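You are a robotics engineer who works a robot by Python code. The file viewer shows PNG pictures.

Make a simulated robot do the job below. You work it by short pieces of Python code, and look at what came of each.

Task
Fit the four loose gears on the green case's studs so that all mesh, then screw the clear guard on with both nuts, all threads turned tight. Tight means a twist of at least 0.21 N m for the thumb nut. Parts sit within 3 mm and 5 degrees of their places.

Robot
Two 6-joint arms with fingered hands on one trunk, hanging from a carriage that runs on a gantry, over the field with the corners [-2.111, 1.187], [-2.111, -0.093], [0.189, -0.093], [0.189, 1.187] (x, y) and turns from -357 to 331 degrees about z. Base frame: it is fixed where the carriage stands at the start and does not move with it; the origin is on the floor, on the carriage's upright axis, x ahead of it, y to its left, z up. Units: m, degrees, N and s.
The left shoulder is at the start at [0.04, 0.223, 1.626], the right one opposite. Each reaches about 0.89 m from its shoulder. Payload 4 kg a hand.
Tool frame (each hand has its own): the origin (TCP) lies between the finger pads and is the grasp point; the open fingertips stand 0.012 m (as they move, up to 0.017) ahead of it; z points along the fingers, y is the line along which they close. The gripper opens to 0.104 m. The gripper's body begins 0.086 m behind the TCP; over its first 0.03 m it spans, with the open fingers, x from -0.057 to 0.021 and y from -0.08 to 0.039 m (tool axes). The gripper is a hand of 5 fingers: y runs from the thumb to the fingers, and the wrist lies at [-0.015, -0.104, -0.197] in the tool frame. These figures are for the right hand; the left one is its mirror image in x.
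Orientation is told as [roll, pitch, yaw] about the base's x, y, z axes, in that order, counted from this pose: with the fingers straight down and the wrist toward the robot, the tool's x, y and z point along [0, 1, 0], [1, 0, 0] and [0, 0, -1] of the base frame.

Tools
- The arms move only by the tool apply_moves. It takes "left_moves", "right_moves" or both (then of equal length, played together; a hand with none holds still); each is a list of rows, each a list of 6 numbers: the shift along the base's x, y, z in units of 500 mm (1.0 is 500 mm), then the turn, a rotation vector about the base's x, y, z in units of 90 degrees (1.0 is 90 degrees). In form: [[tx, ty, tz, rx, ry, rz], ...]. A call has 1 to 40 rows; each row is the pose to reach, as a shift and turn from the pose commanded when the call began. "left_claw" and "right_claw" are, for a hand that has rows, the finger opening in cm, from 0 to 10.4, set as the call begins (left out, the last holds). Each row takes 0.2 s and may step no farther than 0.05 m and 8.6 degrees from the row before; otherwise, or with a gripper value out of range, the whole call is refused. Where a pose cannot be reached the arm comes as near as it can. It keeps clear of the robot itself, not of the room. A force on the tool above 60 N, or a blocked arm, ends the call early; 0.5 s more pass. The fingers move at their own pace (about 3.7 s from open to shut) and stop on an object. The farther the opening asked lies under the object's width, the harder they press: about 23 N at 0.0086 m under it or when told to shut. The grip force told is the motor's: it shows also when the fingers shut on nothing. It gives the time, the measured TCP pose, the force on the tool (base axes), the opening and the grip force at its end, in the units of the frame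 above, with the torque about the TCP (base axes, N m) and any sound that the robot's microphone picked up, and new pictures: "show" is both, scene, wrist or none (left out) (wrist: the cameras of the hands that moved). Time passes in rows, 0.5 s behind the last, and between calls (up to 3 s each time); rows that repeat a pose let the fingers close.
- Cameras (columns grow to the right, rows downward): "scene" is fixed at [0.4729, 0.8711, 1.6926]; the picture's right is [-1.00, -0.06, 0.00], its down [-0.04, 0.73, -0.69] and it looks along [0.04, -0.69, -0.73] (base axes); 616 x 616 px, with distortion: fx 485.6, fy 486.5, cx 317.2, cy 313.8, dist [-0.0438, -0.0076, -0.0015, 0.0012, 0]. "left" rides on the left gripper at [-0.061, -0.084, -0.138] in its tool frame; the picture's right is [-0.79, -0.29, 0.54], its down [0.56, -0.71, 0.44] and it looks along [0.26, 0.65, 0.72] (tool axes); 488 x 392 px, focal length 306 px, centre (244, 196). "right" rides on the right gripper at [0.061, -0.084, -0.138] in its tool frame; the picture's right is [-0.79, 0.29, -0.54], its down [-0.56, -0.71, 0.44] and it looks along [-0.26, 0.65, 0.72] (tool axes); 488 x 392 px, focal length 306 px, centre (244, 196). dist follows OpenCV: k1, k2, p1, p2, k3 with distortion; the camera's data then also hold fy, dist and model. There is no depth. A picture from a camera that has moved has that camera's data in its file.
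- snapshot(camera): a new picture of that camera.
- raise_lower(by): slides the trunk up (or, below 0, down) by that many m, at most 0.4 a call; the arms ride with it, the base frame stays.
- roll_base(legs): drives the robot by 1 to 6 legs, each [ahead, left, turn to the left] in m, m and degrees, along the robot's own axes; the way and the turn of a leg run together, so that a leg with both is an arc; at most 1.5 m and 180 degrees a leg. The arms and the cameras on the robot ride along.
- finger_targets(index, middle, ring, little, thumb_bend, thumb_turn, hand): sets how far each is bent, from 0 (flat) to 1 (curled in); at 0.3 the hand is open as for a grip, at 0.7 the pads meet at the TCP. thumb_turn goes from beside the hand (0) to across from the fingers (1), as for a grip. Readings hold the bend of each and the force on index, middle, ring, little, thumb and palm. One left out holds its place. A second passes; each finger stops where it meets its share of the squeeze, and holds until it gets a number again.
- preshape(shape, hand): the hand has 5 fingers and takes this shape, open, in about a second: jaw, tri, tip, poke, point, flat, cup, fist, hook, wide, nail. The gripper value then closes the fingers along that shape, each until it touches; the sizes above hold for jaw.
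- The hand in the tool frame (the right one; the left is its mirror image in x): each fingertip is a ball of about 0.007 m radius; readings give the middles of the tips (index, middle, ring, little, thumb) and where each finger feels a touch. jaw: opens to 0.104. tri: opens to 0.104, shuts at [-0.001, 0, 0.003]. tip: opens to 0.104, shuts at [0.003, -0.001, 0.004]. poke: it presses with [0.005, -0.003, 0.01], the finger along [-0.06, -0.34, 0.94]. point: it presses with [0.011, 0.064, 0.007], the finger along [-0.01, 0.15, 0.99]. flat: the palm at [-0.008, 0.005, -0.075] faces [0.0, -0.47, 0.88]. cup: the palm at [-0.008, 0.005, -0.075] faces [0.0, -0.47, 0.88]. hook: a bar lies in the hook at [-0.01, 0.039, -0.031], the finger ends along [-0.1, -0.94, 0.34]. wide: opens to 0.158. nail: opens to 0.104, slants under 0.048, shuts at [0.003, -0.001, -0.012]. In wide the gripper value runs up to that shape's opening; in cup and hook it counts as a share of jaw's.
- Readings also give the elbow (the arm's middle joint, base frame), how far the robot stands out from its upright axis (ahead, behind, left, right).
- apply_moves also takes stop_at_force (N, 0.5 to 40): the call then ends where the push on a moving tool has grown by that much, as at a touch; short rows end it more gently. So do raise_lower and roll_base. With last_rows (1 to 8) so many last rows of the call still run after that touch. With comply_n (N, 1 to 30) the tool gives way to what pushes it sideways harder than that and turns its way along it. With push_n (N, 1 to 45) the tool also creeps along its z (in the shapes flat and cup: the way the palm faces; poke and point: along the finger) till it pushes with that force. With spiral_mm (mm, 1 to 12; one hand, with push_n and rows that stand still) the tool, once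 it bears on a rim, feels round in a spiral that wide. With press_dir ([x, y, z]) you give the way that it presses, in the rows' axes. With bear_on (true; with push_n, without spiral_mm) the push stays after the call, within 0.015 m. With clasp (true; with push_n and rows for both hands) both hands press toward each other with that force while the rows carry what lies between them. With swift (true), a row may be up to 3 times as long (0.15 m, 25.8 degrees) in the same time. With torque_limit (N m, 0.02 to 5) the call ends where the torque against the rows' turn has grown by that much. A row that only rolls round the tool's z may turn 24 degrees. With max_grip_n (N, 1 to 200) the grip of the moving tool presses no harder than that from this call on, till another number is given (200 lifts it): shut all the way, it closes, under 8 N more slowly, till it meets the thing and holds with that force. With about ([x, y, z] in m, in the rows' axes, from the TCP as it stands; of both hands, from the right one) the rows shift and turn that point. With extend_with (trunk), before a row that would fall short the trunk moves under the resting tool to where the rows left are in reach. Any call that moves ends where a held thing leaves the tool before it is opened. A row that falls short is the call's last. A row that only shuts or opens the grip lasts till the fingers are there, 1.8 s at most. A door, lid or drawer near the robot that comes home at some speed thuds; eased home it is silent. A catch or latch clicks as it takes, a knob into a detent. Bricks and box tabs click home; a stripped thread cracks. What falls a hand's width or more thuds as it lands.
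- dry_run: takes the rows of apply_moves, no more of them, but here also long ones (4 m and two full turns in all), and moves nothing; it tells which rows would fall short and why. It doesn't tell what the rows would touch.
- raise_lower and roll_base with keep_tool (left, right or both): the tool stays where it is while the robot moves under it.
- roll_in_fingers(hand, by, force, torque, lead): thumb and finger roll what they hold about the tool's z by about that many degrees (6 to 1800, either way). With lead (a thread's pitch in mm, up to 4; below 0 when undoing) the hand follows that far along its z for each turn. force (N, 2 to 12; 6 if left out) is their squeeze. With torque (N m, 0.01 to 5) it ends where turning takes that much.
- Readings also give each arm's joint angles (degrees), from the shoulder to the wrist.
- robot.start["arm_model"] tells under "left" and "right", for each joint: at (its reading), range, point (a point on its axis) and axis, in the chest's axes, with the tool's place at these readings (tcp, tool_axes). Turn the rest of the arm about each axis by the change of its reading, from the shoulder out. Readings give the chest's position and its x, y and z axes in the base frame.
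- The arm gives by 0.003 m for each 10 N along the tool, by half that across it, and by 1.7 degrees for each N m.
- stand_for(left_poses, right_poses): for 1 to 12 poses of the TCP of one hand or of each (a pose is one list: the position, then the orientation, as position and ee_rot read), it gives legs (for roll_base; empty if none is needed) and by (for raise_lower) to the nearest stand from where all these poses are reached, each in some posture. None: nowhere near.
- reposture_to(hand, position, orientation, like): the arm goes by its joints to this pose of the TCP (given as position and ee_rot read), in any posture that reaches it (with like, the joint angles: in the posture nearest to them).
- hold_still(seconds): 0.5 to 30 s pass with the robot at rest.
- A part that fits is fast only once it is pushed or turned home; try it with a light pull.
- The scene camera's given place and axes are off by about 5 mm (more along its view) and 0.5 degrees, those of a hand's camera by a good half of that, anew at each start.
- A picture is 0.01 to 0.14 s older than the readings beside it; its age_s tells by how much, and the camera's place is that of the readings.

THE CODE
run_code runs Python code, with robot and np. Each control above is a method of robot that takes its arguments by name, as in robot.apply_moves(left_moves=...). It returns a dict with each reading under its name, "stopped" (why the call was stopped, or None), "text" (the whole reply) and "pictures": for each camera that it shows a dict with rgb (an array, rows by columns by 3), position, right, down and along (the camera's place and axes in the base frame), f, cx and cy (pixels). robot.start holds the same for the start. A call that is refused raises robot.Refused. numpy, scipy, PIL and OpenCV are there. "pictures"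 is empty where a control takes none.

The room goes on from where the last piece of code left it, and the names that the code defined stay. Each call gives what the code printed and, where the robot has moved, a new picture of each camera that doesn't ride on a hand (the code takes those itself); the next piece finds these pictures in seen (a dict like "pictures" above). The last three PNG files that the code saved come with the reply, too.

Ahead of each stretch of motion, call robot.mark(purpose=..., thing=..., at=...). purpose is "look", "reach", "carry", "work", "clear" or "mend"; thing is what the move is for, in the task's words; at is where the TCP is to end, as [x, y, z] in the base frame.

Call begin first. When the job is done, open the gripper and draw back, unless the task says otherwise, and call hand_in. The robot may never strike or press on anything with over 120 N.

Request:
begin()

```text
The code runs in /workdir/runs/start0.
time: 0.0
left_position: [0.3542, 0.3286, 1.181]
left_ee_rot: [0.0, -0.1, -0.1]
left_ft_force: [-0.3, 0.3, 0.3]
left_ft_torque: [-0.01, 0.01, -0.01]
left_opening: 0.1035
left_grip_force: 0.0
left_shape: jaw
left_bend: [0.3, 0.3, 0.3, 0.3, 0.3, 0.98]
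left_finger forces: [0.0, 0.0, 0.0, 0.0, 0.1, 0.0]
left_fingertips: [[-0.0106, 0.0586, 0.0036], [0.0102, 0.0593, 0.0039], [0.0311, 0.06, -0.0002], [0.0552, 0.055, -0.0183], [0.0003, -0.0586, 0.0023]]
left_joint angles: [-24.2, 21.4, 0.0, 130.6, 10.9, -68.1, 14.8]
left_elbow: [-0.0658, 0.3473, 1.3211]
right_position: [0.6156, -0.0898, 0.9805]
right_ee_rot: [0.1, -0.1, 0.0]
right_ft_force: [-0.4, 0.4, 0.2]
right_ft_torque: [0.0, 0.02, -0.03]
right_opening: 0.1039
right_grip_force: 0.1
right_shape: jaw
right_bend: [0.3, 0.3, 0.3, 0.3, 0.3, 0.98]
right_finger forces: [0.1, 0.0, 0.0, 0.1, 0.0, 0.0]
right_fingertips: [[0.0106, 0.0573, 0.0029], [-0.0104, 0.0591, 0.0039], [-0.0313, 0.0586, 0.0001], [-0.0553, 0.0543, -0.0179], [-0.0003, -0.0591, 0.0018]]
right_joint angles: [41.7, -5.1, 0.0, 13.2, 163.9, 18.6, -164.2]
right_elbow: [0.2905, -0.1918, 1.3896]
trunk travel left (down, up): [-0.799, 0.001]
robot x, y, heading: [0.0005, 0.0009, -0.3]
stands out: [0.692, 0.131, 0.416, 0.283]
chest position: [-0.0007, 0.0001, 1.6248]
chest axes: [[1.0, 0.0, 0.0], [0.0, 1.0, 0.0], [0.0, 0.0, 1.0]]
at 0 s; pictures: scene
```

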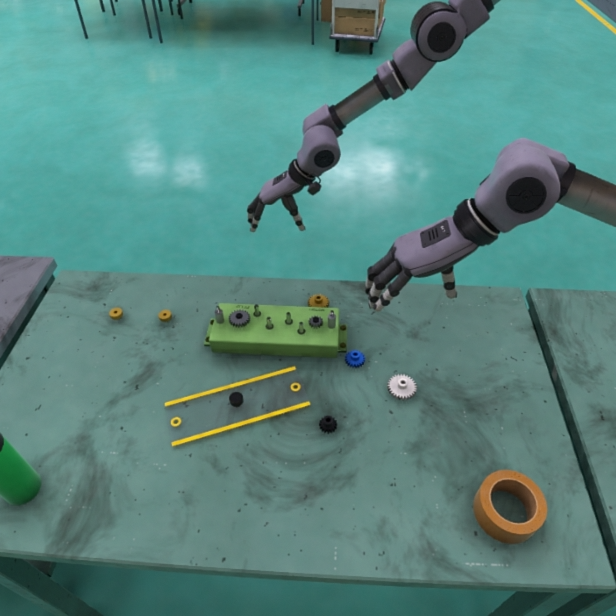

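```python
import numpy as np, cv2, json
from PIL import Image
st=robot.start
print(st.keys())
for k,v in st.items():
    if k not in('pictures','text'): print(k,v)
for k,p in st['pictures'].items():
    print(k,{a:b for a,b in p.items() if a!='rgb'})
pics={}
for c in ['scene','left','right']:
    r=robot.snapshot(camera=c)
    pics[c]=r['pictures'][c]
    print(c,{a:b for a,b in pics[c].items() if a!='rgb'})
def save(im,name,scale=1,crop=None):
    a=np.asarray(im)
    if crop: a=a[crop[1]:crop[3],crop[0]:crop[2]]
    if scale!=1: a=cv2.resize(a,None,fx=scale,fy=scale,interpolation=cv2.INTER_CUBIC)
    Image.fromarray(np.clip(a,0,255).astype(np.uint8)).save(name)
save(pics['scene']['rgb'],'s.png',4,(90,270,440,460))
save(pics['left']['rgb'],'l.png',2)
save(pics['right']['rgb'],'r.png',2)
```

```text
dict_keys(['stopped', 'text', 'time', 'left_position', 'left_ee_rot', 'left_ft_force', 'left_ft_torque', 'left_opening', 'left_grip_force', 'left_shape', 'left_bend', 'left_finger forces', 'left_fingertips', 'left_joint angles', 'left_elbow', 'right_position', 'right_ee_rot', 'right_ft_force', 'right_ft_torque', 'right_opening', 'right_grip_force', 'right_shape', 'right_bend', 'right_finger forces', 'right_fingertips', 'right_joint angles', 'right_elbow', 'trunk travel left (down, up)', 'robot x, y, heading', 'stands out', 'chest position', 'chest axes', 'pictures', 'arm_model'])
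stopped None
time 0.0
left_position [0.3542, 0.3286, 1.181]
left_ee_rot [0.0, -0.1, -0.1]
left_ft_force [-0.3, 0.3, 0.3]
left_ft_torque [-0.01, 0.01, -0.01]
left_opening 0.1035
left_grip_force 0.0
left_shape jaw
left_bend [0.3, 0.3, 0.3, 0.3, 0.3, 0.98]
left_finger forces [0.0, 0.0, 0.0, 0.0, 0.1, 0.0]
left_fingertips [[-0.0106, 0.0586, 0.0036], [0.0102, 0.0593, 0.0039], [0.0311, 0.06, -0.0002], [0.0552, 0.055, -0.0183], [0.0003, -0.0586, 0.0023]]
left_joint angles [-24.2, 21.4, 0.0, 130.6, 10.9, -68.1, 14.8]
left_elbow [-0.0658, 0.3473, 1.3211]
right_position [0.6156, -0.0898, 0.9805]
right_ee_rot [0.1, -0.1, 0.0]
right_ft_force [-0.4, 0.4, 0.2]
right_ft_torque [0.0, 0.02, -0.03]
right_opening 0.1039
right_grip_force 0.1
right_shape jaw
right_bend [0.3, 0.3, 0.3, 0.3, 0.3, 0.98]
right_finger forces [0.1, 0.0, 0.0, 0.1, 0.0, 0.0]
right_fingertips [[0.0106, 0.0573, 0.0029], [-0.0104, 0.0591, 0.0039], [-0.0313, 0.0586, 0.0001], [-0.0553, 0.0543, -0.0179], [-0.0003, -0.0591, 0.0018]]
right_joint angles [41.7, -5.1, 0.0, 13.2, 163.9, 18.6, -164.2]
right_elbow [0.2905, -0.1918, 1.3896]
trunk travel left (down, up) [-0.799, 0.001]
robot x, y, heading [0.0005, 0.0009, -0.3]
stands out [0.692, 0.131, 0.416, 0.283]
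chest position [-0.0007, 0.0001, 1.6248]
chest axes [[1.0, 0.0, 0.0], [0.0, 1.0, 0.0], [0.0, 0.0, 1.0]]
arm_model {'left': {'at': [-24.17, 21.4, 0.0, 130.61, 10.93, -68.11, 14.83], 'range': [[-66.0, 170.0], [-23.0, 147.0], [0.0, 0.0], [2.0, 144.0], [-164.0, 164.0], [-115.0, 115.0], [-172.0, 172.0]], 'point': [[0.04, 0.1524, 0.0], [0.04, 0.223, 0.0], [0.0006, 0.2607, -0.0877], [-0.0636, 0.3486, -0.3047], [0.0386, 0.3335, -0.3084], [0.249, 0.3441, -0.2479], [0.2821, 0.3441, -0.2918]], 'axis': [[0.0, -1.0, 0.0], [0.9123, 0.0, -0.4095], [0.0, 0.0, 0.0], [-0.1494, -0.9311, -0.3329], [-0.9407, 0.2375, -0.2421], [-0.2044, -0.9667, -0.1541], [-0.6018, 0.0, 0.7986]], 'slides': [False, False, False, False, False, False, False], 'tcp': [0.3534, 0.3291, -0.4451], 'tool_axes': [[-0.0001, 1.0, 0.0], [1.0, 0.0001, 0.0], [0.0, 0.0, -1.0]]}, 'right': {'at': [41.7, -5.09, 0.0, 13.21, 163.86, 18.61, -164.25], 'range': [[-66.0, 170.0], [-23.0, 147.0], [0.0, 0.0], [2.0, 144.0], [-164.0, 164.0], [-115.0, 115.0], [-172.0, 172.0]], 'point': [[0.04, -0.1523, 0.0], [0.04, -0.223, 0.0], [0.1084, -0.2138, -0.0768], [0.2906, -0.1925, -0.2358], [0.3538, -0.1833, -0.317], [0.5116, -0.1049, -0.4474], [0.5447, -0.1049, -0.4913]], 'axis': [[0.0, -1.0, 0.0], [-0.7466, 0.0, -0.6653], [0.0, 0.0, 0.0], [0.059, -0.9961, -0.0663], [0.8157, 0.0864, -0.572], [-0.2167, 0.9624, -0.1636], [0.6018, -0.0003, -0.7986]], 'slides': [False, False, False, False, False, False, False], 'tcp': [0.6161, -0.09, -0.6447], 'tool_axes': [[0.0002, 1.0, -0.0002], [1.0, -0.0002, 0.0], [0.0, -0.0002, -1.0]]}}
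scene {'position': array([0.4729, 0.8711, 1.6926]), 'right': array([-0.9983, -0.059 ,  0.    ]), 'down': array([-0.0429,  0.7259, -0.6865]), 'along': array([ 0.0405, -0.6853, -0.7271]), 'f': 485.6, 'cx': 317.2, 'cy': 313.8, 'fy': 486.5, 'dist': array([-0.0438, -0.0076, -0.0015,  0.0012,  0.    ]), 'model': 'radial', 'age_s': 0.025}
right {'position': array([ 0.5313, -0.0292,  1.1188]), 'right': array([ 0.2881, -0.7878,  0.5445]), 'down': array([-0.7053, -0.5591, -0.4357]), 'along': array([ 0.6477, -0.2585, -0.7167]), 'f': 306.3, 'cx': 244.0, 'cy': 196.0, 'age_s': 0.045}
left {'position': array([0.2705, 0.2673, 1.3194]), 'right': array([-0.2892, -0.7894, -0.5416]), 'down': array([-0.705 ,  0.5583, -0.4372]), 'along': array([ 0.6474,  0.2554, -0.7181]), 'f': 306.3, 'cx': 244.0, 'cy': 196.0, 'age_s': 0.044}
scene {'position': array([0.4729, 0.8711, 1.6926]), 'right': array([-0.9983, -0.059 ,  0.    ]), 'down': array([-0.0429,  0.7259, -0.6865]), 'along': array([ 0.0405, -0.6853, -0.7271]), 'f': 485.6, 'cx': 317.2, 'cy': 313.8, 'fy': 486.5, 'dist': array([-0.0438, -0.0076, -0.0015,  0.0012,  0.    ]), 'model': 'radial', 'age_s': 0.025}
left {'position': array([0.2705, 0.2673, 1.3194]), 'right': array([-0.2892, -0.7894, -0.5416]), 'down': array([-0.705 ,  0.5583, -0.4372]), 'along': array([ 0.6474,  0.2554, -0.7181]), 'f': 306.3, 'cx': 244.0, 'cy': 196.0, 'age_s': 0.044}
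right {'position': array([ 0.5313, -0.0292,  1.1188]), 'right': array([ 0.2881, -0.7878,  0.5445]), 'down': array([-0.7053, -0.5591, -0.4357]), 'along': array([ 0.6477, -0.2585, -0.7167]), 'f': 306.3, 'cx': 244.0, 'cy': 196.0, 'age_s': 0.045}
at 0 s; pictures: s.png, l.png, r.png
```

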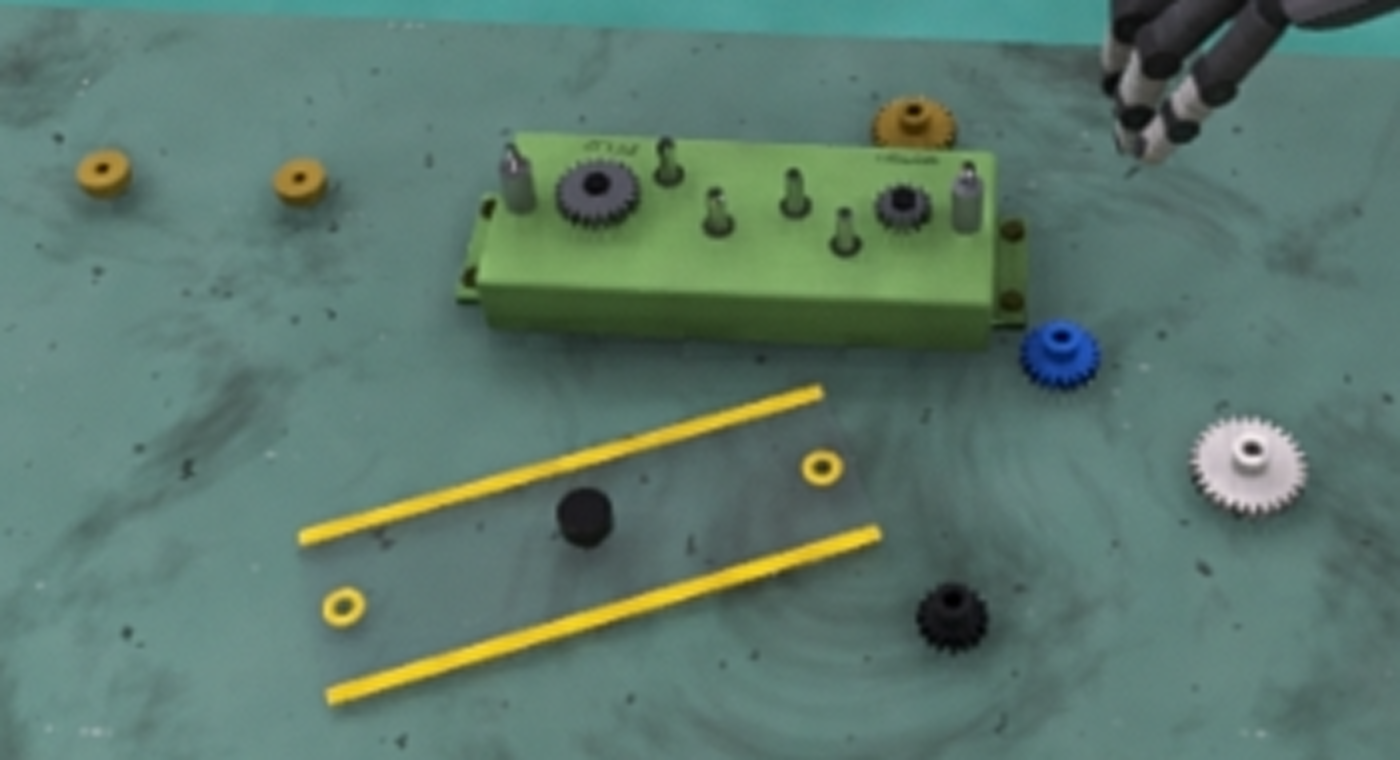

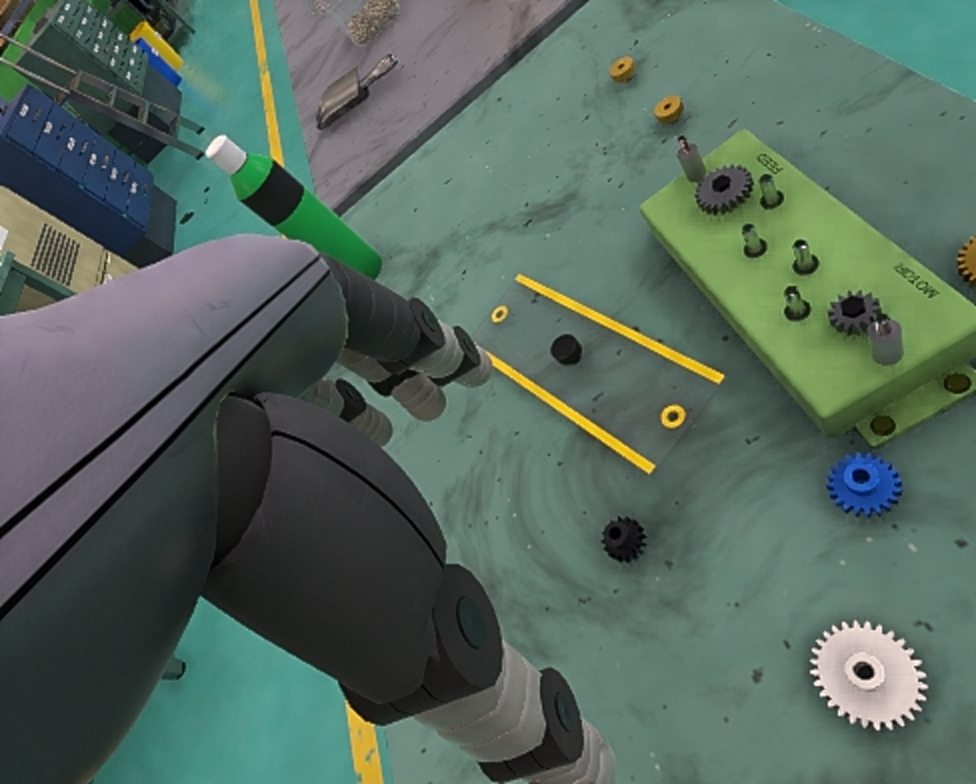

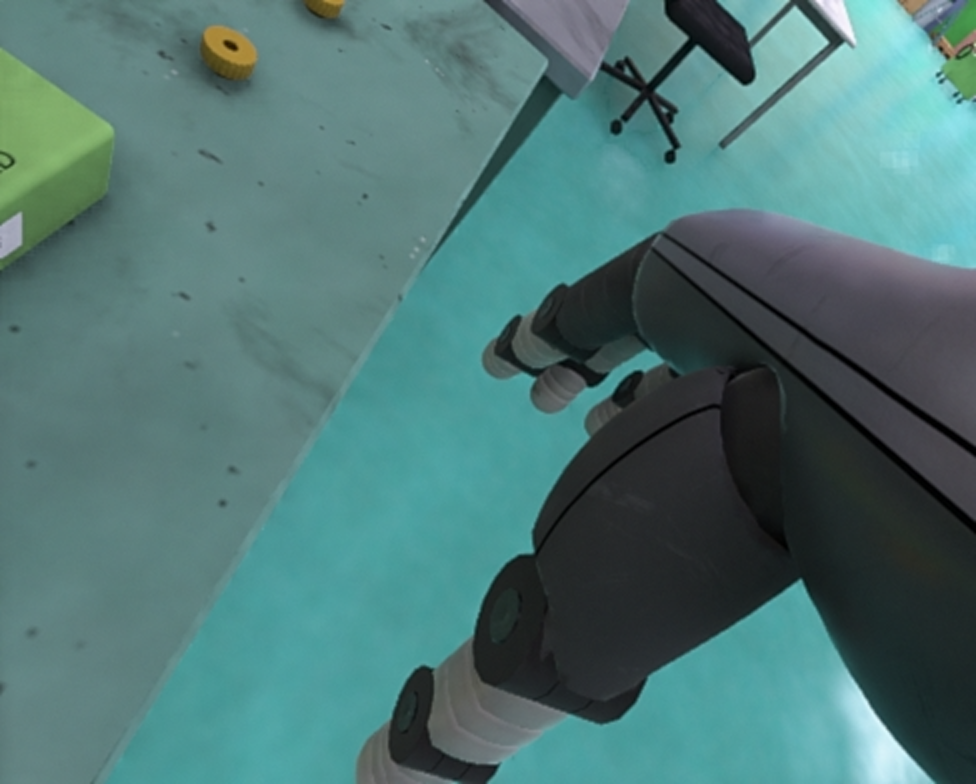

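```python
def avgsnap(c,n=6):
    acc=None
    for i in range(n):
        p=robot.snapshot(camera=c)['pictures'][c]
        acc=p['rgb'].astype(float) if acc is None else acc+p['rgb']
    p=dict(p); p['rgb']=acc/n
    return p
import time
t=time.time()
S0=avgsnap('scene',8);L0=avgsnap('left',8);R0=avgsnap('right',8)
print(time.time()-t)
def Kmat(p): return np.array([[p['f'],0,p['cx']],[0,p.get('fy',p['f']),p['cy']],[0,0,1.]])
def Rm(p): return np.array([p['right'],p['down'],p['along']],float)
def ray(p,uv):
    d=np.array(p.get('dist',np.zeros(5)),float)
    x=cv2.undistortPoints(np.array([[uv]],float),Kmat(p),d)[0,0]
    v=Rm(p).T@np.array([x[0],x[1],1]); return np.array(p['position'],float),v/np.linalg.norm(v)
def onz(p,uv,z):
    o,v=ray(p,uv); return o+v*(z-o[2])/v[2]
def proj(p,X):
    X=np.atleast_2d(np.array(X,float))
    Xc=(X-np.array(p['position']))@Rm(p).T
    d=np.array(p.get('dist',np.zeros(5)),float)
    uv,_=cv2.projectPoints(Xc,np.zeros(3),np.zeros(3),Kmat(p),d)
    return uv[:,0,:]
def tri(obs):
    A=np.zeros((3,3));b=np.zeros(3)
    for p,uv in obs:
        o,v=ray(p,uv);M=np.eye(3)-np.outer(v,v);A+=M;b+=M@o
    X=np.linalg.solve(A,b)
    return X,[np.round(proj(p,X)[0]-np.array(uv),2) for p,uv in obs]
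def zoom(p,crop,scale,name,pts=None,step=10,gamma=1.0,lines=None):
    a=np.asarray(p['rgb'] if isinstance(p,dict) else p,float)[crop[1]:crop[3],crop[0]:crop[2]]
    a=255*(np.clip(a,0,255)/255)**gamma
    a=cv2.resize(a,None,fx=scale,fy=scale,interpolation=cv2.INTER_CUBIC)
    a=np.ascontiguousarray(np.clip(a,0,255).astype(np.uint8))
    T=lambda u,v:(int(round((u-crop[0]+.5)*scale-.5)),int(round((v-crop[1]+.5)*scale-.5)))
    if step:
        for u in range((crop[0]+step-1)//step*step,crop[2],step):
            x=T(u,0)[0]; cv2.line(a,(x,0),(x,8),(255,255,0),1); cv2.putText(a,str(u),(x-12,20),0,0.35,(255,255,0),1)
        for v in range((crop[1]+step-1)//step*step,crop[3],step):
            y=T(0,v)[1]; cv2.line(a,(0,y),(8,y),(255,255,0),1); cv2.putText(a,str(v),(10,y+4),0,0.35,(255,255,0),1)
    if pts is not None:
        for u,v in pts: cv2.drawMarker(a,T(u,v),(255,0,0),cv2.MARKER_CROSS,7,1)
    if lines is not None:
        for ln in lines:
            cv2.polylines(a,[np.array([T(u,v) for u,v in ln],np.int32)],False,(255,0,0),1,cv2.LINE_AA)
    Image.fromarray(a).save(name)
zoom(S0,(200,285,380,375),8,'s.png')
zoom(L0,(310,50,488,230),6,'l.png')
zoom(L0,(280,190,488,380),5,'l2.png',gamma=.7)
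```

```text
6.308759689331055
at 0 s; pictures: s.png, l.png, l2.png
```

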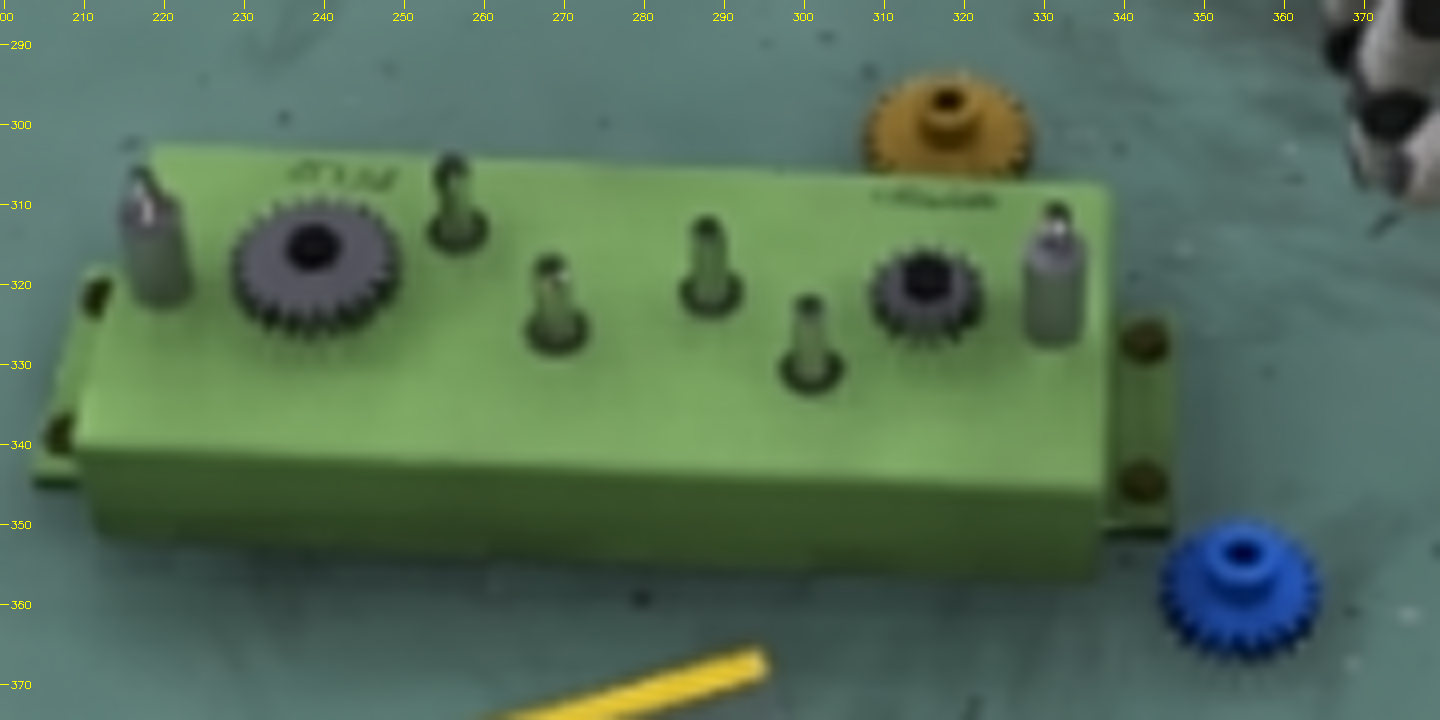

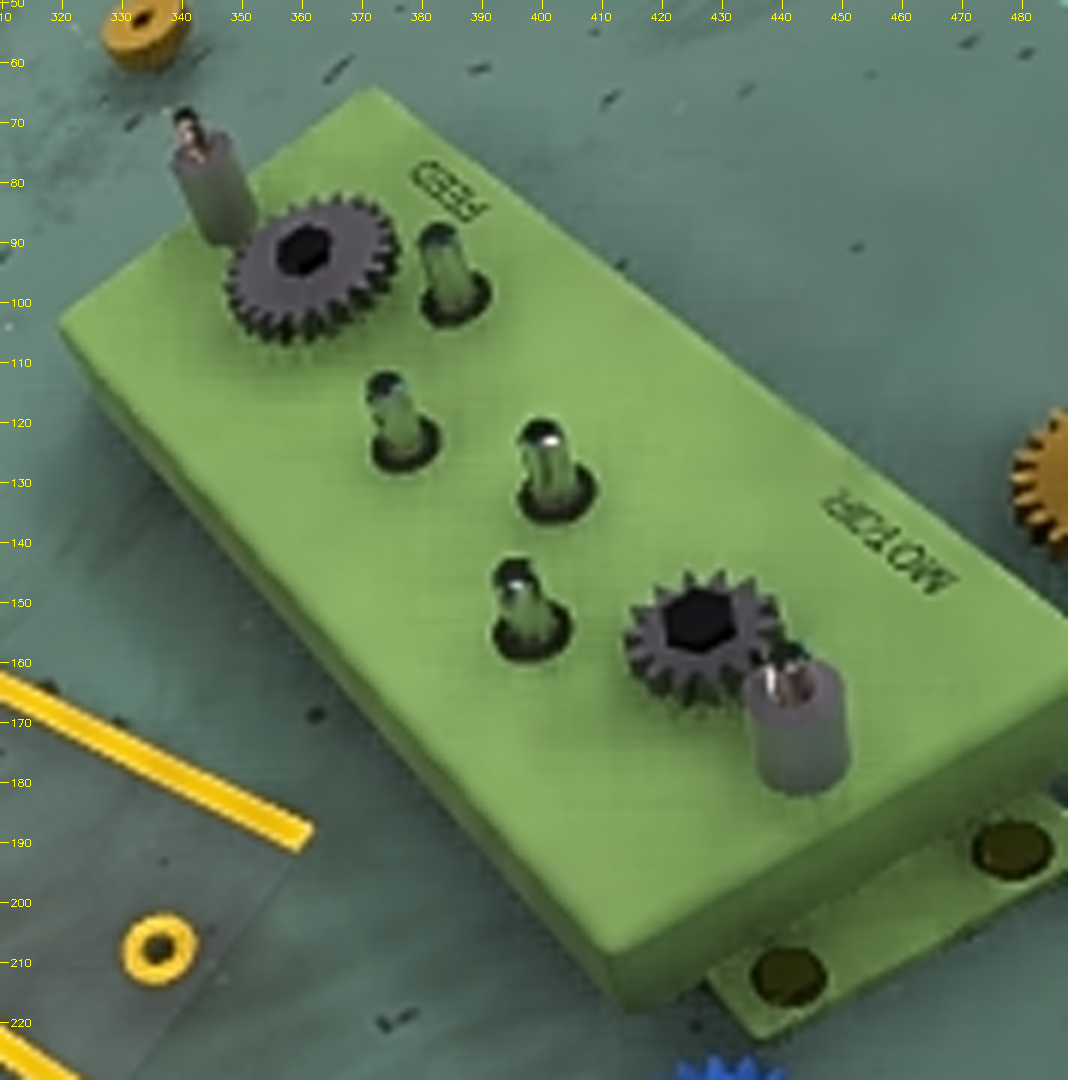

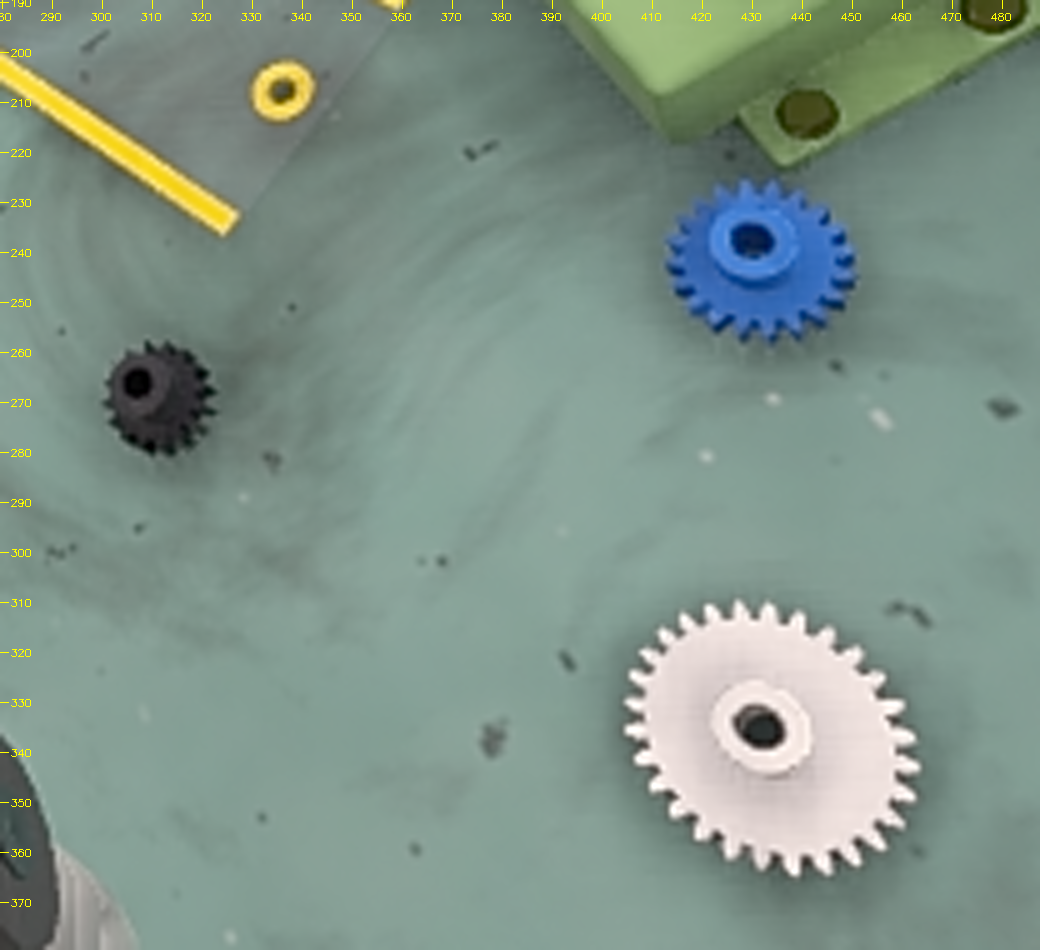

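```python
zoom(S0,(270,335,430,445),8,'s.png',gamma=.7)
zoom(S0,(95,295,275,455),7,'s2.png',gamma=.7)
zoom(L0,(230,20,380,220),6,'l2.png',gamma=.7)
```

```text
at 0 s; pictures: s.png, s2.png, l2.png
```

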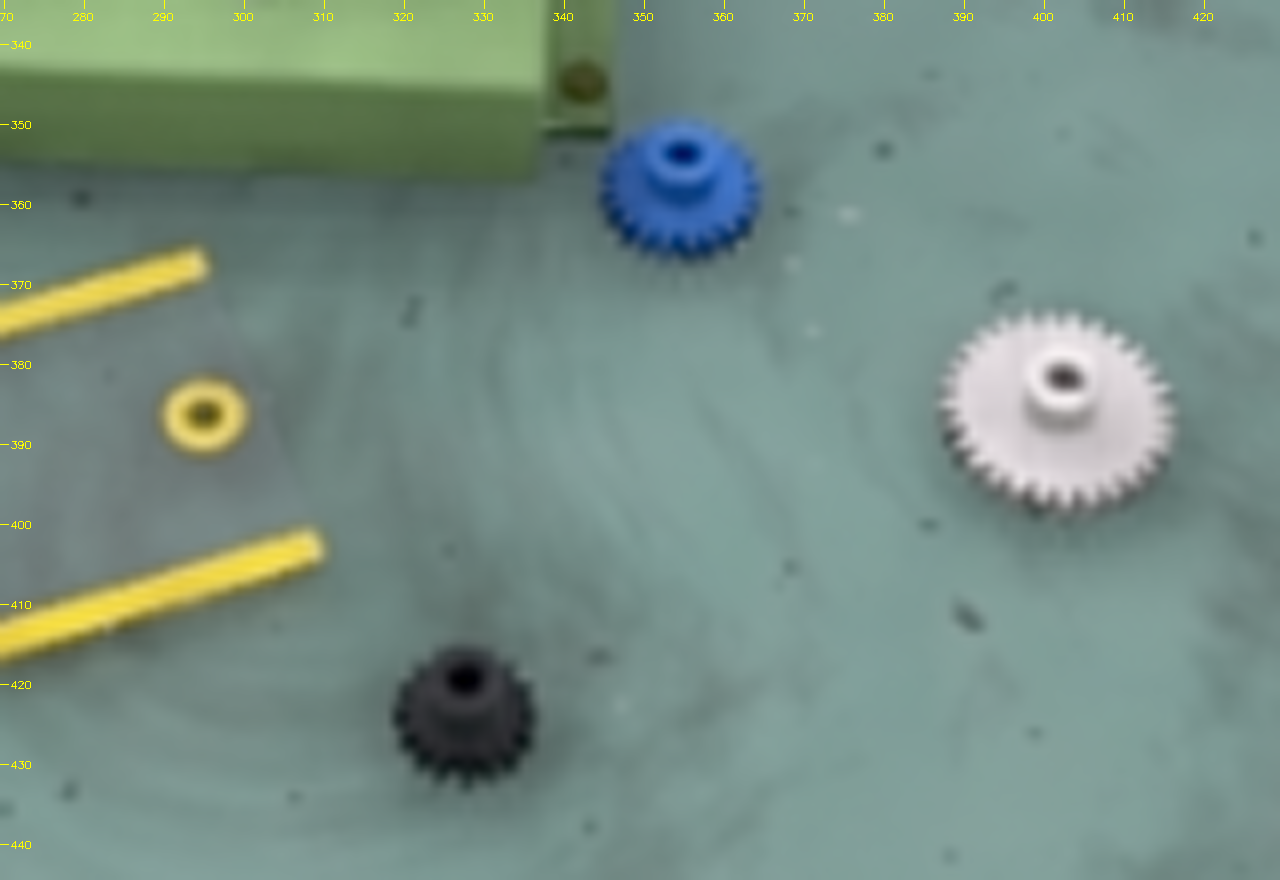

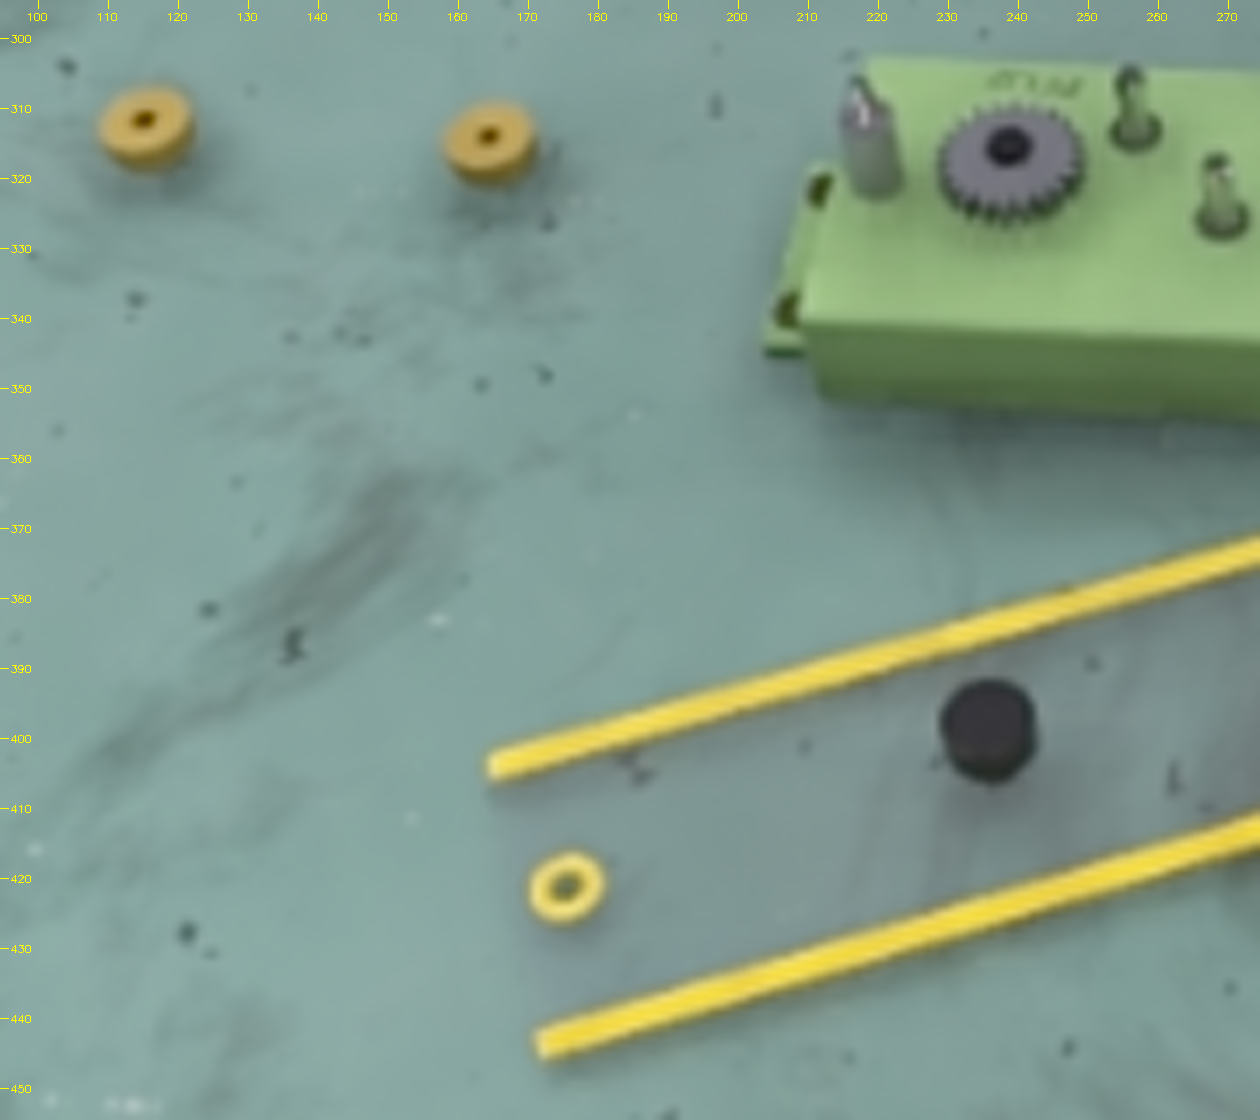

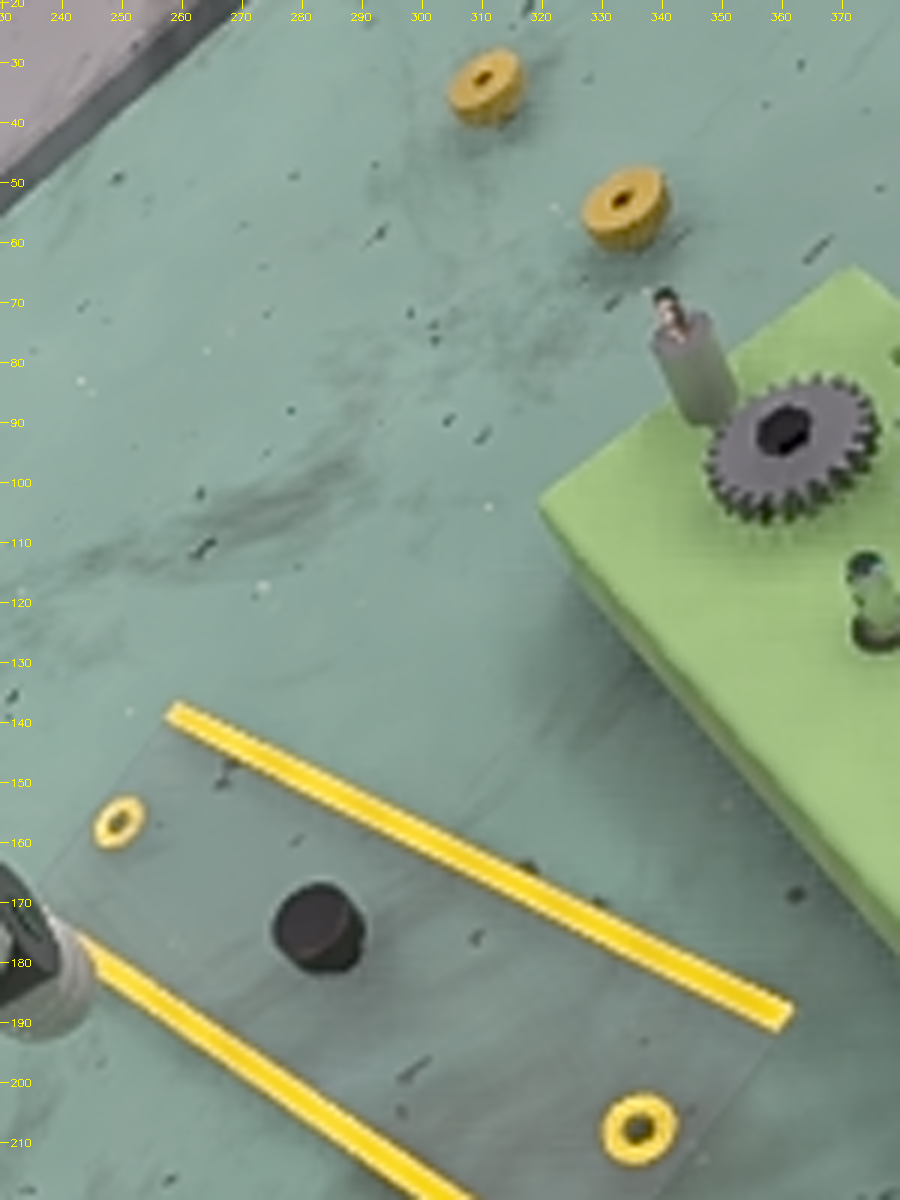

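```python
def Z(c0,c1,s): return lambda x,y:(c0+(x+.5)/s-.5,c1+(y+.5)/s-.5)
sa=Z(200,285,8); sb=Z(270,335,8); sc=Z(95,295,7)
la=Z(310,50,6); lb=Z(280,190,5); lc=Z(230,20,6)
F={
'white_top':(sb(1064,377),lb(759,726)),
'blue_top':(sb(683,153),lb(751,240)),
'black_top':(sb(464,679),lb(138,383)),
'gring1':(sb(205,414),lc(639,1128)),
'gring2':(sc(566,887),lc(119,823)),
'nut1':(sc(488,136),lc(622,199)),
'nut2':(sc(144,120),lc(484,78)),
'knob':(sc(987,719),lc(313,922)),
'bolt1':(sa(1145,340),la(1012,849)),
'bolt2':(sa(1143,481),la(789,976)),
'motorhex':(sa(926,274),la(699,615)),
'feedhex':(sa(313,244),la(302,245)),
's1base':(sa(812,368),la(532,625)),
's2base':(sa(711,290),la(556,490)),
's3base':(sa(557,329),la(405,441)),
's4base':(sa(458,228),la(455,295)),
's1top':(sa(809,304),la(514,573)),
's2top':(sa(707,227),la(541,434)),
's3top':(sa(551,265),la(385,383)),
's4top':(sa(451,164),la(438,235)),
'p1top':(sa(1056,210),la(786,657)),
'p2top':(sa(141,173),la(184,117)),
'dot1':(sb(849,214),lb(880,418)),
'dot2':(sb(793,264),lb(773,399)),
'dot3':(sb(812,331),lb(706,457)),
'dot4':(sb(883,150),lb(1003,408)),
'dot5':(sb(968,618),lb(493,739)),
'dot6':(sb(81,198),la(316,714)),
'dot7':(sc(438,620),lc(264,587)),
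'dot8':(sc(209,610),lc(200,494)),
'dot9':(sb(929,525),lb(567,661)),
'dot10':(sc(136,300),lc(379,234)),
'dot11':(sc(545,375),lc(483,436)),
'dot12':(sb(791,567),lb(441,561)),
}
W={}
for k,(a,b) in F.items():
    X,e=tri([(S0,a),(L0,b)]);W[k]=X;print(k,np.round(X,4),e)
ch=['motorhex','s1base','s2base','s3base','s4base','feedhex']
for a,b in zip(ch,ch[1:]): print(a,b,np.linalg.norm((W[a]-W[b])[:2]))
print(np.linalg.norm(W['p1top']-W['p2top']),np.linalg.norm(W['gring1']-W['gring2']))
```

```text
white_top [0.3282 0.2755 0.8655] [array([1.35, 0.56]), array([-0.73, -2.74])]
blue_top [0.428  0.2051 0.8627] [array([0.85, 0.65]), array([-0.22, -1.71])]
black_top [0.4804 0.374  0.8658] [array([0.9 , 0.63]), array([-0.09, -1.34])]
gring1 [0.5527 0.2872 0.8474] [array([0.49, 0.47]), array([-0.02, -0.8 ])]
gring2 [0.7839 0.3862 0.849 ] [array([0.07, 0.11]), array([ 0.02, -0.09])]
nut1 [0.8824 0.1061 0.8584] [array([-0.15, -0.34]), array([0.02, 0.46])]
nut2 [1.0038 0.1054 0.8587] [array([-0.24, -0.6 ]), array([0.01, 0.72])]
knob [0.6683 0.3365 0.87  ] [array([0.3 , 0.37]), array([ 0.01, -0.46])]
bolt1 [0.4563 0.1158 0.8475] [array([0.77, 0.75]), array([-0.09, -1.81])]
bolt2 [0.4557 0.1697 0.8487] [array([0.75, 0.66]), array([-0.13, -1.58])]
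motorhex [0.5196 0.1401 0.8991] [array([0.33, 0.41]), array([ 0.06, -0.83])]
feedhex [0.6922 0.1401 0.9021] [array([-0.06, -0.11]), array([0.03, 0.18])]
s1base [0.55   0.1648 0.8863] [array([0.19, 0.23]), array([ 0.04, -0.43])]
s2base [0.5808 0.1374 0.8862] [array([0.18, 0.25]), array([ 0.06, -0.44])]
s3base [0.6224 0.1546 0.8866] [array([0.1 , 0.15]), array([ 0.05, -0.23])]
s4base [0.6557 0.1177 0.8867] [array([0.05, 0.08]), array([ 0.06, -0.12])]
s1top [0.5497 0.1648 0.9116] [array([0.39, 0.53]), array([ 0.06, -0.97])]
s2top [0.5806 0.137  0.9109] [array([0.31, 0.48]), array([ 0.09, -0.85])]
s3top [0.6222 0.1542 0.9121] [array([0.14, 0.22]), array([ 0.06, -0.34])]
s4top [0.6553 0.1172 0.9118] [array([0.12, 0.23]), array([ 0.08, -0.37])]
p1top [0.4833 0.143  0.929 ] [array([0.64, 0.78]), array([ 0.05, -1.73])]
p2top [0.7354 0.1446 0.9321] [array([0.  , 0.01]), array([0.05, 0.01])]
dot1 [0.3805 0.2066 0.8411] [array([1.1 , 0.67]), array([-0.47, -2.21])]
dot2 [0.3963 0.2244 0.8408] [array([1.01, 0.63]), array([-0.36, -1.95])]
dot3 [0.3913 0.2473 0.8415] [array([1.15, 0.68]), array([-0.41, -2.15])]
dot4 [0.3702 0.1824 0.8397] [array([1.13, 0.69]), array([-0.56, -2.38])]
dot5 [0.3534 0.3352 0.8432] [array([1.24, 0.54]), array([-0.43, -2.18])]
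dot6 [0.5943 0.2131 0.8411] [array([0.36, 0.43]), array([ 0.02, -0.68])]
dot7 [0.8495 0.2934 0.843 ] [array([-0.07, -0.09]), array([0.03, 0.13])]
dot8 [0.9211 0.2947 0.8441] [array([-0.17, -0.28]), array([0.04, 0.32])]
dot9 [0.3622 0.3076 0.8427] [array([1.21, 0.57]), array([-0.44, -2.16])]
dot10 [0.987  0.1735 0.8438] [array([-0.16, -0.33]), array([0.03, 0.39])]
dot11 [0.8424 0.1953 0.8421] [array([-0.12, -0.2 ]), array([0.03, 0.27])]
dot12 [0.3983 0.3229 0.8435] [array([1.05, 0.57]), array([-0.27, -1.77])]
motorhex s1base 0.03920787974025584
s1base s2base 0.041275662182738836
s2base s3base 0.045051071500962124
s3base s4base 0.0497270868071552
s4base feedhex 0.04280853312110077
0.2521338342496948 0.2515135094550286
at 0 s; pictures: none, as the robot has not moved
```

```python
def rect(p,c,z,half=0.04,res=0.0002):
    n=int(round(2*half/res))
    xs=c[0]+(np.arange(n)-(n-1)/2)*res; ys=c[1]-(np.arange(n)-(n-1)/2)*res
    X,Y=np.meshgrid(xs,ys)
    uv=proj(p,np.c_[X.ravel(),Y.ravel(),np.full(X.size,z)]).reshape(n,n,2).astype(np.float32)
    return cv2.remap(np.asarray(p['rgb'],np.float32),uv[...,0],uv[...,1],cv2.INTER_CUBIC)
def gam(a,g): return 255*(np.clip(a,0,255)/255)**g
W['orange_top']=onz(S0,sa(947,100),0.862);print(W['orange_top'])
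ims=[rect(L0,W['white_top'],.852),rect(L0,W['blue_top'],.851),gam(rect(L0,W['black_top'],.852),.6),rect(L0,W['orange_top'],.85),gam(rect(L0,W['motorhex'],.896),.7),gam(rect(L0,W['feedhex'],.897),.7)]
save(np.vstack([np.hstack(ims[:3]),np.hstack(ims[3:])]),'g.png')
from scipy.spatial.transform import Rotation as Rot
from scipy.optimize import least_squares
AM=st['arm_model']
RT0=np.array([[0,1,0],[1,0,0],[0,0,-1.]]).T
def Rtool(rpy): return Rot.from_euler('xyz',rpy,degrees=True).as_matrix()@RT0
def fk(hand,q,full=False):
    m=AM[hand];T=np.eye(4);pts=[]
    for i in range(7):
        a=np.array(m['axis'][i]);p=np.array(m['point'][i])
        pts.append((T@np.r_[p,1])[:3])
        if np.linalg.norm(a)<.5: continue
        R=Rot.from_rotvec(a/np.linalg.norm(a)*np.radians(q[i]-m['at'][i])).as_matrix()
        E=np.eye(4);E[:3,:3]=R;E[:3,3]=p-R@p;T=T@E
    P=(T@np.r_[m['tcp'],1])[:3];R=T[:3,:3]@np.array(m['tool_axes']).T
    return (P,R,pts) if full else (P,R)
def ik(hand,pos,rpy,stand,q0):
    # stand: x,y,z,heading
    Rb=Rot.from_euler('z',stand[3],degrees=True).as_matrix()
    P=Rb.T@(np.array(pos)-np.array(stand[:3]));R=Rb.T@Rtool(rpy)
    idx=[0,1,3,4,5,6];rg=np.array(AM[hand]['range'])[idx]
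    def f(x):
        q=np.zeros(7);q[idx]=x;p,r=fk(hand,q)
        return np.r_[(p-P)*1000,np.degrees(Rot.from_matrix(r@R.T).as_rotvec())*3]
    s=least_squares(f,np.clip(np.array(q0,float)[idx],rg[:,0]+.01,rg[:,1]-.01),bounds=(rg[:,0],rg[:,1]))
    q=np.zeros(7);q[idx]=s.x
    return q,np.linalg.norm(s.fun)
np.set_printoptions(suppress=True,precision=4,linewidth=160)
tg={'white':[.328,.275,.86],'blue':[.428,.205,.86],'black':[.48,.374,.86],'orange':[.52,.05,.86],'s1':[.55,.165,.905],'s4':[.655,.117,.905],'knob':[.668,.336,.865],'p1':[.483,.143,.93],'p2':[.735,.144,.93],'nut1':[.882,.106,.856],'nut2':[1.004,.105,.856]}
for stand in [(0,0,1.36,0),(0.1,0,1.42,0),(.18,0.1,1.4,-45)]:
    print(stand)
    for k,v in tg.items():
        q,e=ik('left',v,[0,0,0],stand,st['left_joint angles']);print('  ',k,np.round(q),round(e,1))
```

```text
[0.52067222 0.03238106 0.862     ]
(0, 0, 1.36, 0)
   white [-27.   1.   0. 125.   1. -62.   1.] 0.0
   blue [ -8. -14.   0. 111. -11. -65.  -6.] 0.0
   black [ -1.  19.   0. 101.  17. -62.   4.] 0.0
   orange [ 11. -23.   0.  85. -12. -62.  -2.] 42.4
   s1 [ 13. -17.   0.  93. -17. -69.  -1.] 0.0
   s4 [ 31. -17.   0.  63. -20. -59.   9.] 0.0
   knob [ 35.   7.   0.  55.   9. -53.  -5.] 0.0
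   p1 [  4. -23.   0. 109. -17. -76.  -8.] 13.0
   p2 [ 50. -12.   0.  36. -15. -50.  12.] 0.0
   nut1 [ 58. -11.   0.   3. -45. -12.  47.] 127.9
   nut2 [ 59.  -8.   0.   2. -76.  -6.  79.] 230.8
(0.1, 0, 1.42, 0)
   white [-43.   1.   0. 122.   0. -41.   1.] 0.0
   blue [-26. -15.   0. 113.  -9. -50.  -8.] 0.0
   black [-19.  21.   0. 105.  15. -49.   7.] 0.0
   orange [ -7. -23.   0.  94.  -5. -53. -10.] 52.5
   s1 [ -5. -20.   0. 103. -17. -60.  -5.] 0.0
   s4 [ 12. -21.   0.  80. -23. -56.   4.] 0.0
   knob [ 15.   8.   0.  74.  10. -52.  -3.] 0.0
   p1 [-15. -23.   0. 117. -10. -66. -13.] 22.9
   p2 [ 27. -15.   0.  66. -17. -56.   7.] 0.0
   nut1 [ 52. -11.   0.   2. -51. -12.  53.] 75.7
   nut2 [ 54.  -8.   0.   2. -76.  -7.  78.] 172.9
(0.18, 0.1, 1.4, -45)
   white [-66. -23.   0. 113. -56. -34.  68.] 63.2
   blue [-62. -23.   0. 118. -55. -29.  65.] 0.0
   black [-66.  13.   0. 113. -45. -45.  91.] 43.2
   orange [-31. -23.   0. 113. -40. -51.  44.] 28.1
   s1 [-43. -11.   0. 128. -34. -57.  47.] 0.0
   s4 [-23.   2.   0. 119. -26. -70.  49.] 0.0
   knob [-62.  50.   0. 110. -24. -42. 110.] 0.0
   p1 [-49. -23.   0. 136. -28. -53.  33.] 28.5
   p2 [-19.  22.   0. 118. -10. -76.  57.] 0.0
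   nut1 [  7.  21.   0.  77.  -7. -57.  50.] 0.0
   nut2 [ 35.  23.   0.  33.  -4. -39.  39.] 0.0
at 0 s; pictures: g.png
```

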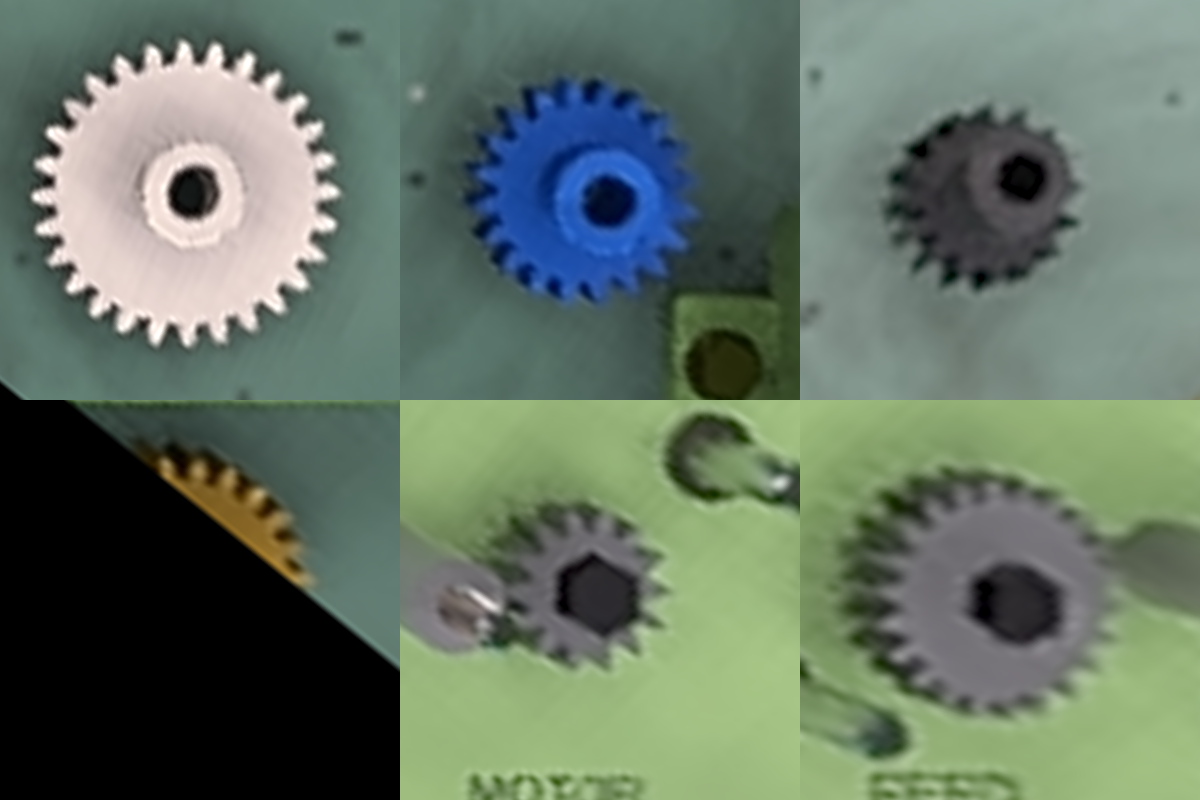

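```python
for uv in [(57,270),(527,289),(0,257),(54,257),(510,505),(15,490)]: print(uv,onz(S0,uv,.842))
for n,uv in dict(c1=sa(148,146),c2=sa(1112,184),c3=sa(1104,490),c4=sa(72,446)).items(): print(n,onz(S0,uv,.885))
def margin(q,hand='left'):
    rg=np.array(AM[hand]['range']);m=np.minimum(q-rg[:,0],rg[:,1]-q);m[2]=99
    return min(m.min(),abs(q[5]))
T=[('white',0),('white',-20),('blue',45),('blue',60),('black',0),('black',20),('orange',-20),('orange',0),('s1',0),('s1',-20),('s1',20),('s4',-20),('s4',20),('knob',0),('knob',23)]
for stand in [(0.05,-.09,1.42,0),(0.08,-.09,1.42,0),(0.0,-.09,1.42,-20),(0.0,-.09,1.40,-15),(0.0,-.09,1.45,-25)]:
    out=[]
    for k,y in T:
        q,e=ik('left',tg[k],[0,0,y],stand,st['left_joint angles']);out.append((k,y,int(margin(q)),round(e)))
    print(stand,out)
```

```text
(57, 270) [ 1.2252 -0.0493  0.842 ]
(527, 289) [-0.0085 -0.0483  0.842 ]
(0, 257) [ 1.4133 -0.0935  0.842 ]
(54, 257) [ 1.2572 -0.1013  0.842 ]
(510, 505) [0.1512 0.5152 0.842 ]
(15, 490) [1.0479 0.546  0.842 ]
c1 [0.7519 0.0885 0.885 ]
c2 [0.4697 0.0872 0.885 ]
c3 [0.4685 0.2019 0.885 ]
c4 [0.7499 0.2033 0.885 ]
(0.05, -0.09, 1.42, 0) [('white', 0, 28, 0), ('white', -20, 28, 0), ('blue', 45, 14, 0), ('blue', 60, 12, 0), ('black', 0, 44, 0), ('black', 20, 48, 0), ('orange', -20, 7, 0), ('orange', 0, 2, 0), ('s1', 0, 20, 0), ('s1', -20, 26, 0), ('s1', 20, 14, 0), ('s4', -20, 19, 0), ('s4', 20, 11, 0), ('knob', 0, 39, 0), ('knob', 23, 34, 0)]
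(0.08, -0.09, 1.42, 0) [('white', 0, 22, 0), ('white', -20, 22, 0), ('blue', 45, 14, 0), ('blue', 60, 11, 0), ('black', 0, 42, 0), ('black', 20, 46, 0), ('orange', -20, 6, 0), ('orange', 0, 0, 0), ('s1', 0, 20, 0), ('s1', -20, 26, 0), ('s1', 20, 14, 0), ('s4', -20, 19, 0), ('s4', 20, 10, 0), ('knob', 0, 40, 0), ('knob', 23, 35, 0)]
(0.0, -0.09, 1.42, -20) [('white', 0, 8, 0), ('white', -20, 6, 2), ('blue', 45, 35, 0), ('blue', 60, 32, 0), ('black', 0, 19, 0), ('black', 20, 31, 0), ('orange', -20, 29, 0), ('orange', 0, 23, 0), ('s1', 0, 41, 0), ('s1', -20, 40, 0), ('s1', 20, 39, 0), ('s4', -20, 43, 0), ('s4', 20, 33, 0), ('knob', 0, 39, 0), ('knob', 23, 43, 0)]
(0.0, -0.09, 1.4, -15) [('white', 0, 12, 0), ('white', -20, 9, 0), ('blue', 45, 30, 0), ('blue', 60, 27, 0), ('black', 0, 28, 0), ('black', 20, 39, 0), ('orange', -20, 24, 0), ('orange', 0, 18, 0), ('s1', 0, 40, 0), ('s1', -20, 40, 0), ('s1', 20, 33, 0), ('s4', -20, 37, 0), ('s4', 20, 28, 0), ('knob', 0, 44, 0), ('knob', 23, 46, 0)]
(0.0, -0.09, 1.45, -25) [('white', 0, 7, 0), ('white', -20, 6, 10), ('blue', 45, 38, 0), ('blue', 60, 35, 0), ('black', 0, 11, 0), ('black', 20, 26, 0), ('orange', -20, 34, 0), ('orange', 0, 28, 0), ('s1', 0, 44, 0), ('s1', -20, 43, 0), ('s1', 20, 44, 0), ('s4', -20, 48, 0), ('s4', 20, 38, 0), ('knob', 0, 32, 0), ('knob', 23, 36, 0)]
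at 0 s; pictures: none, as the robot has not moved
```

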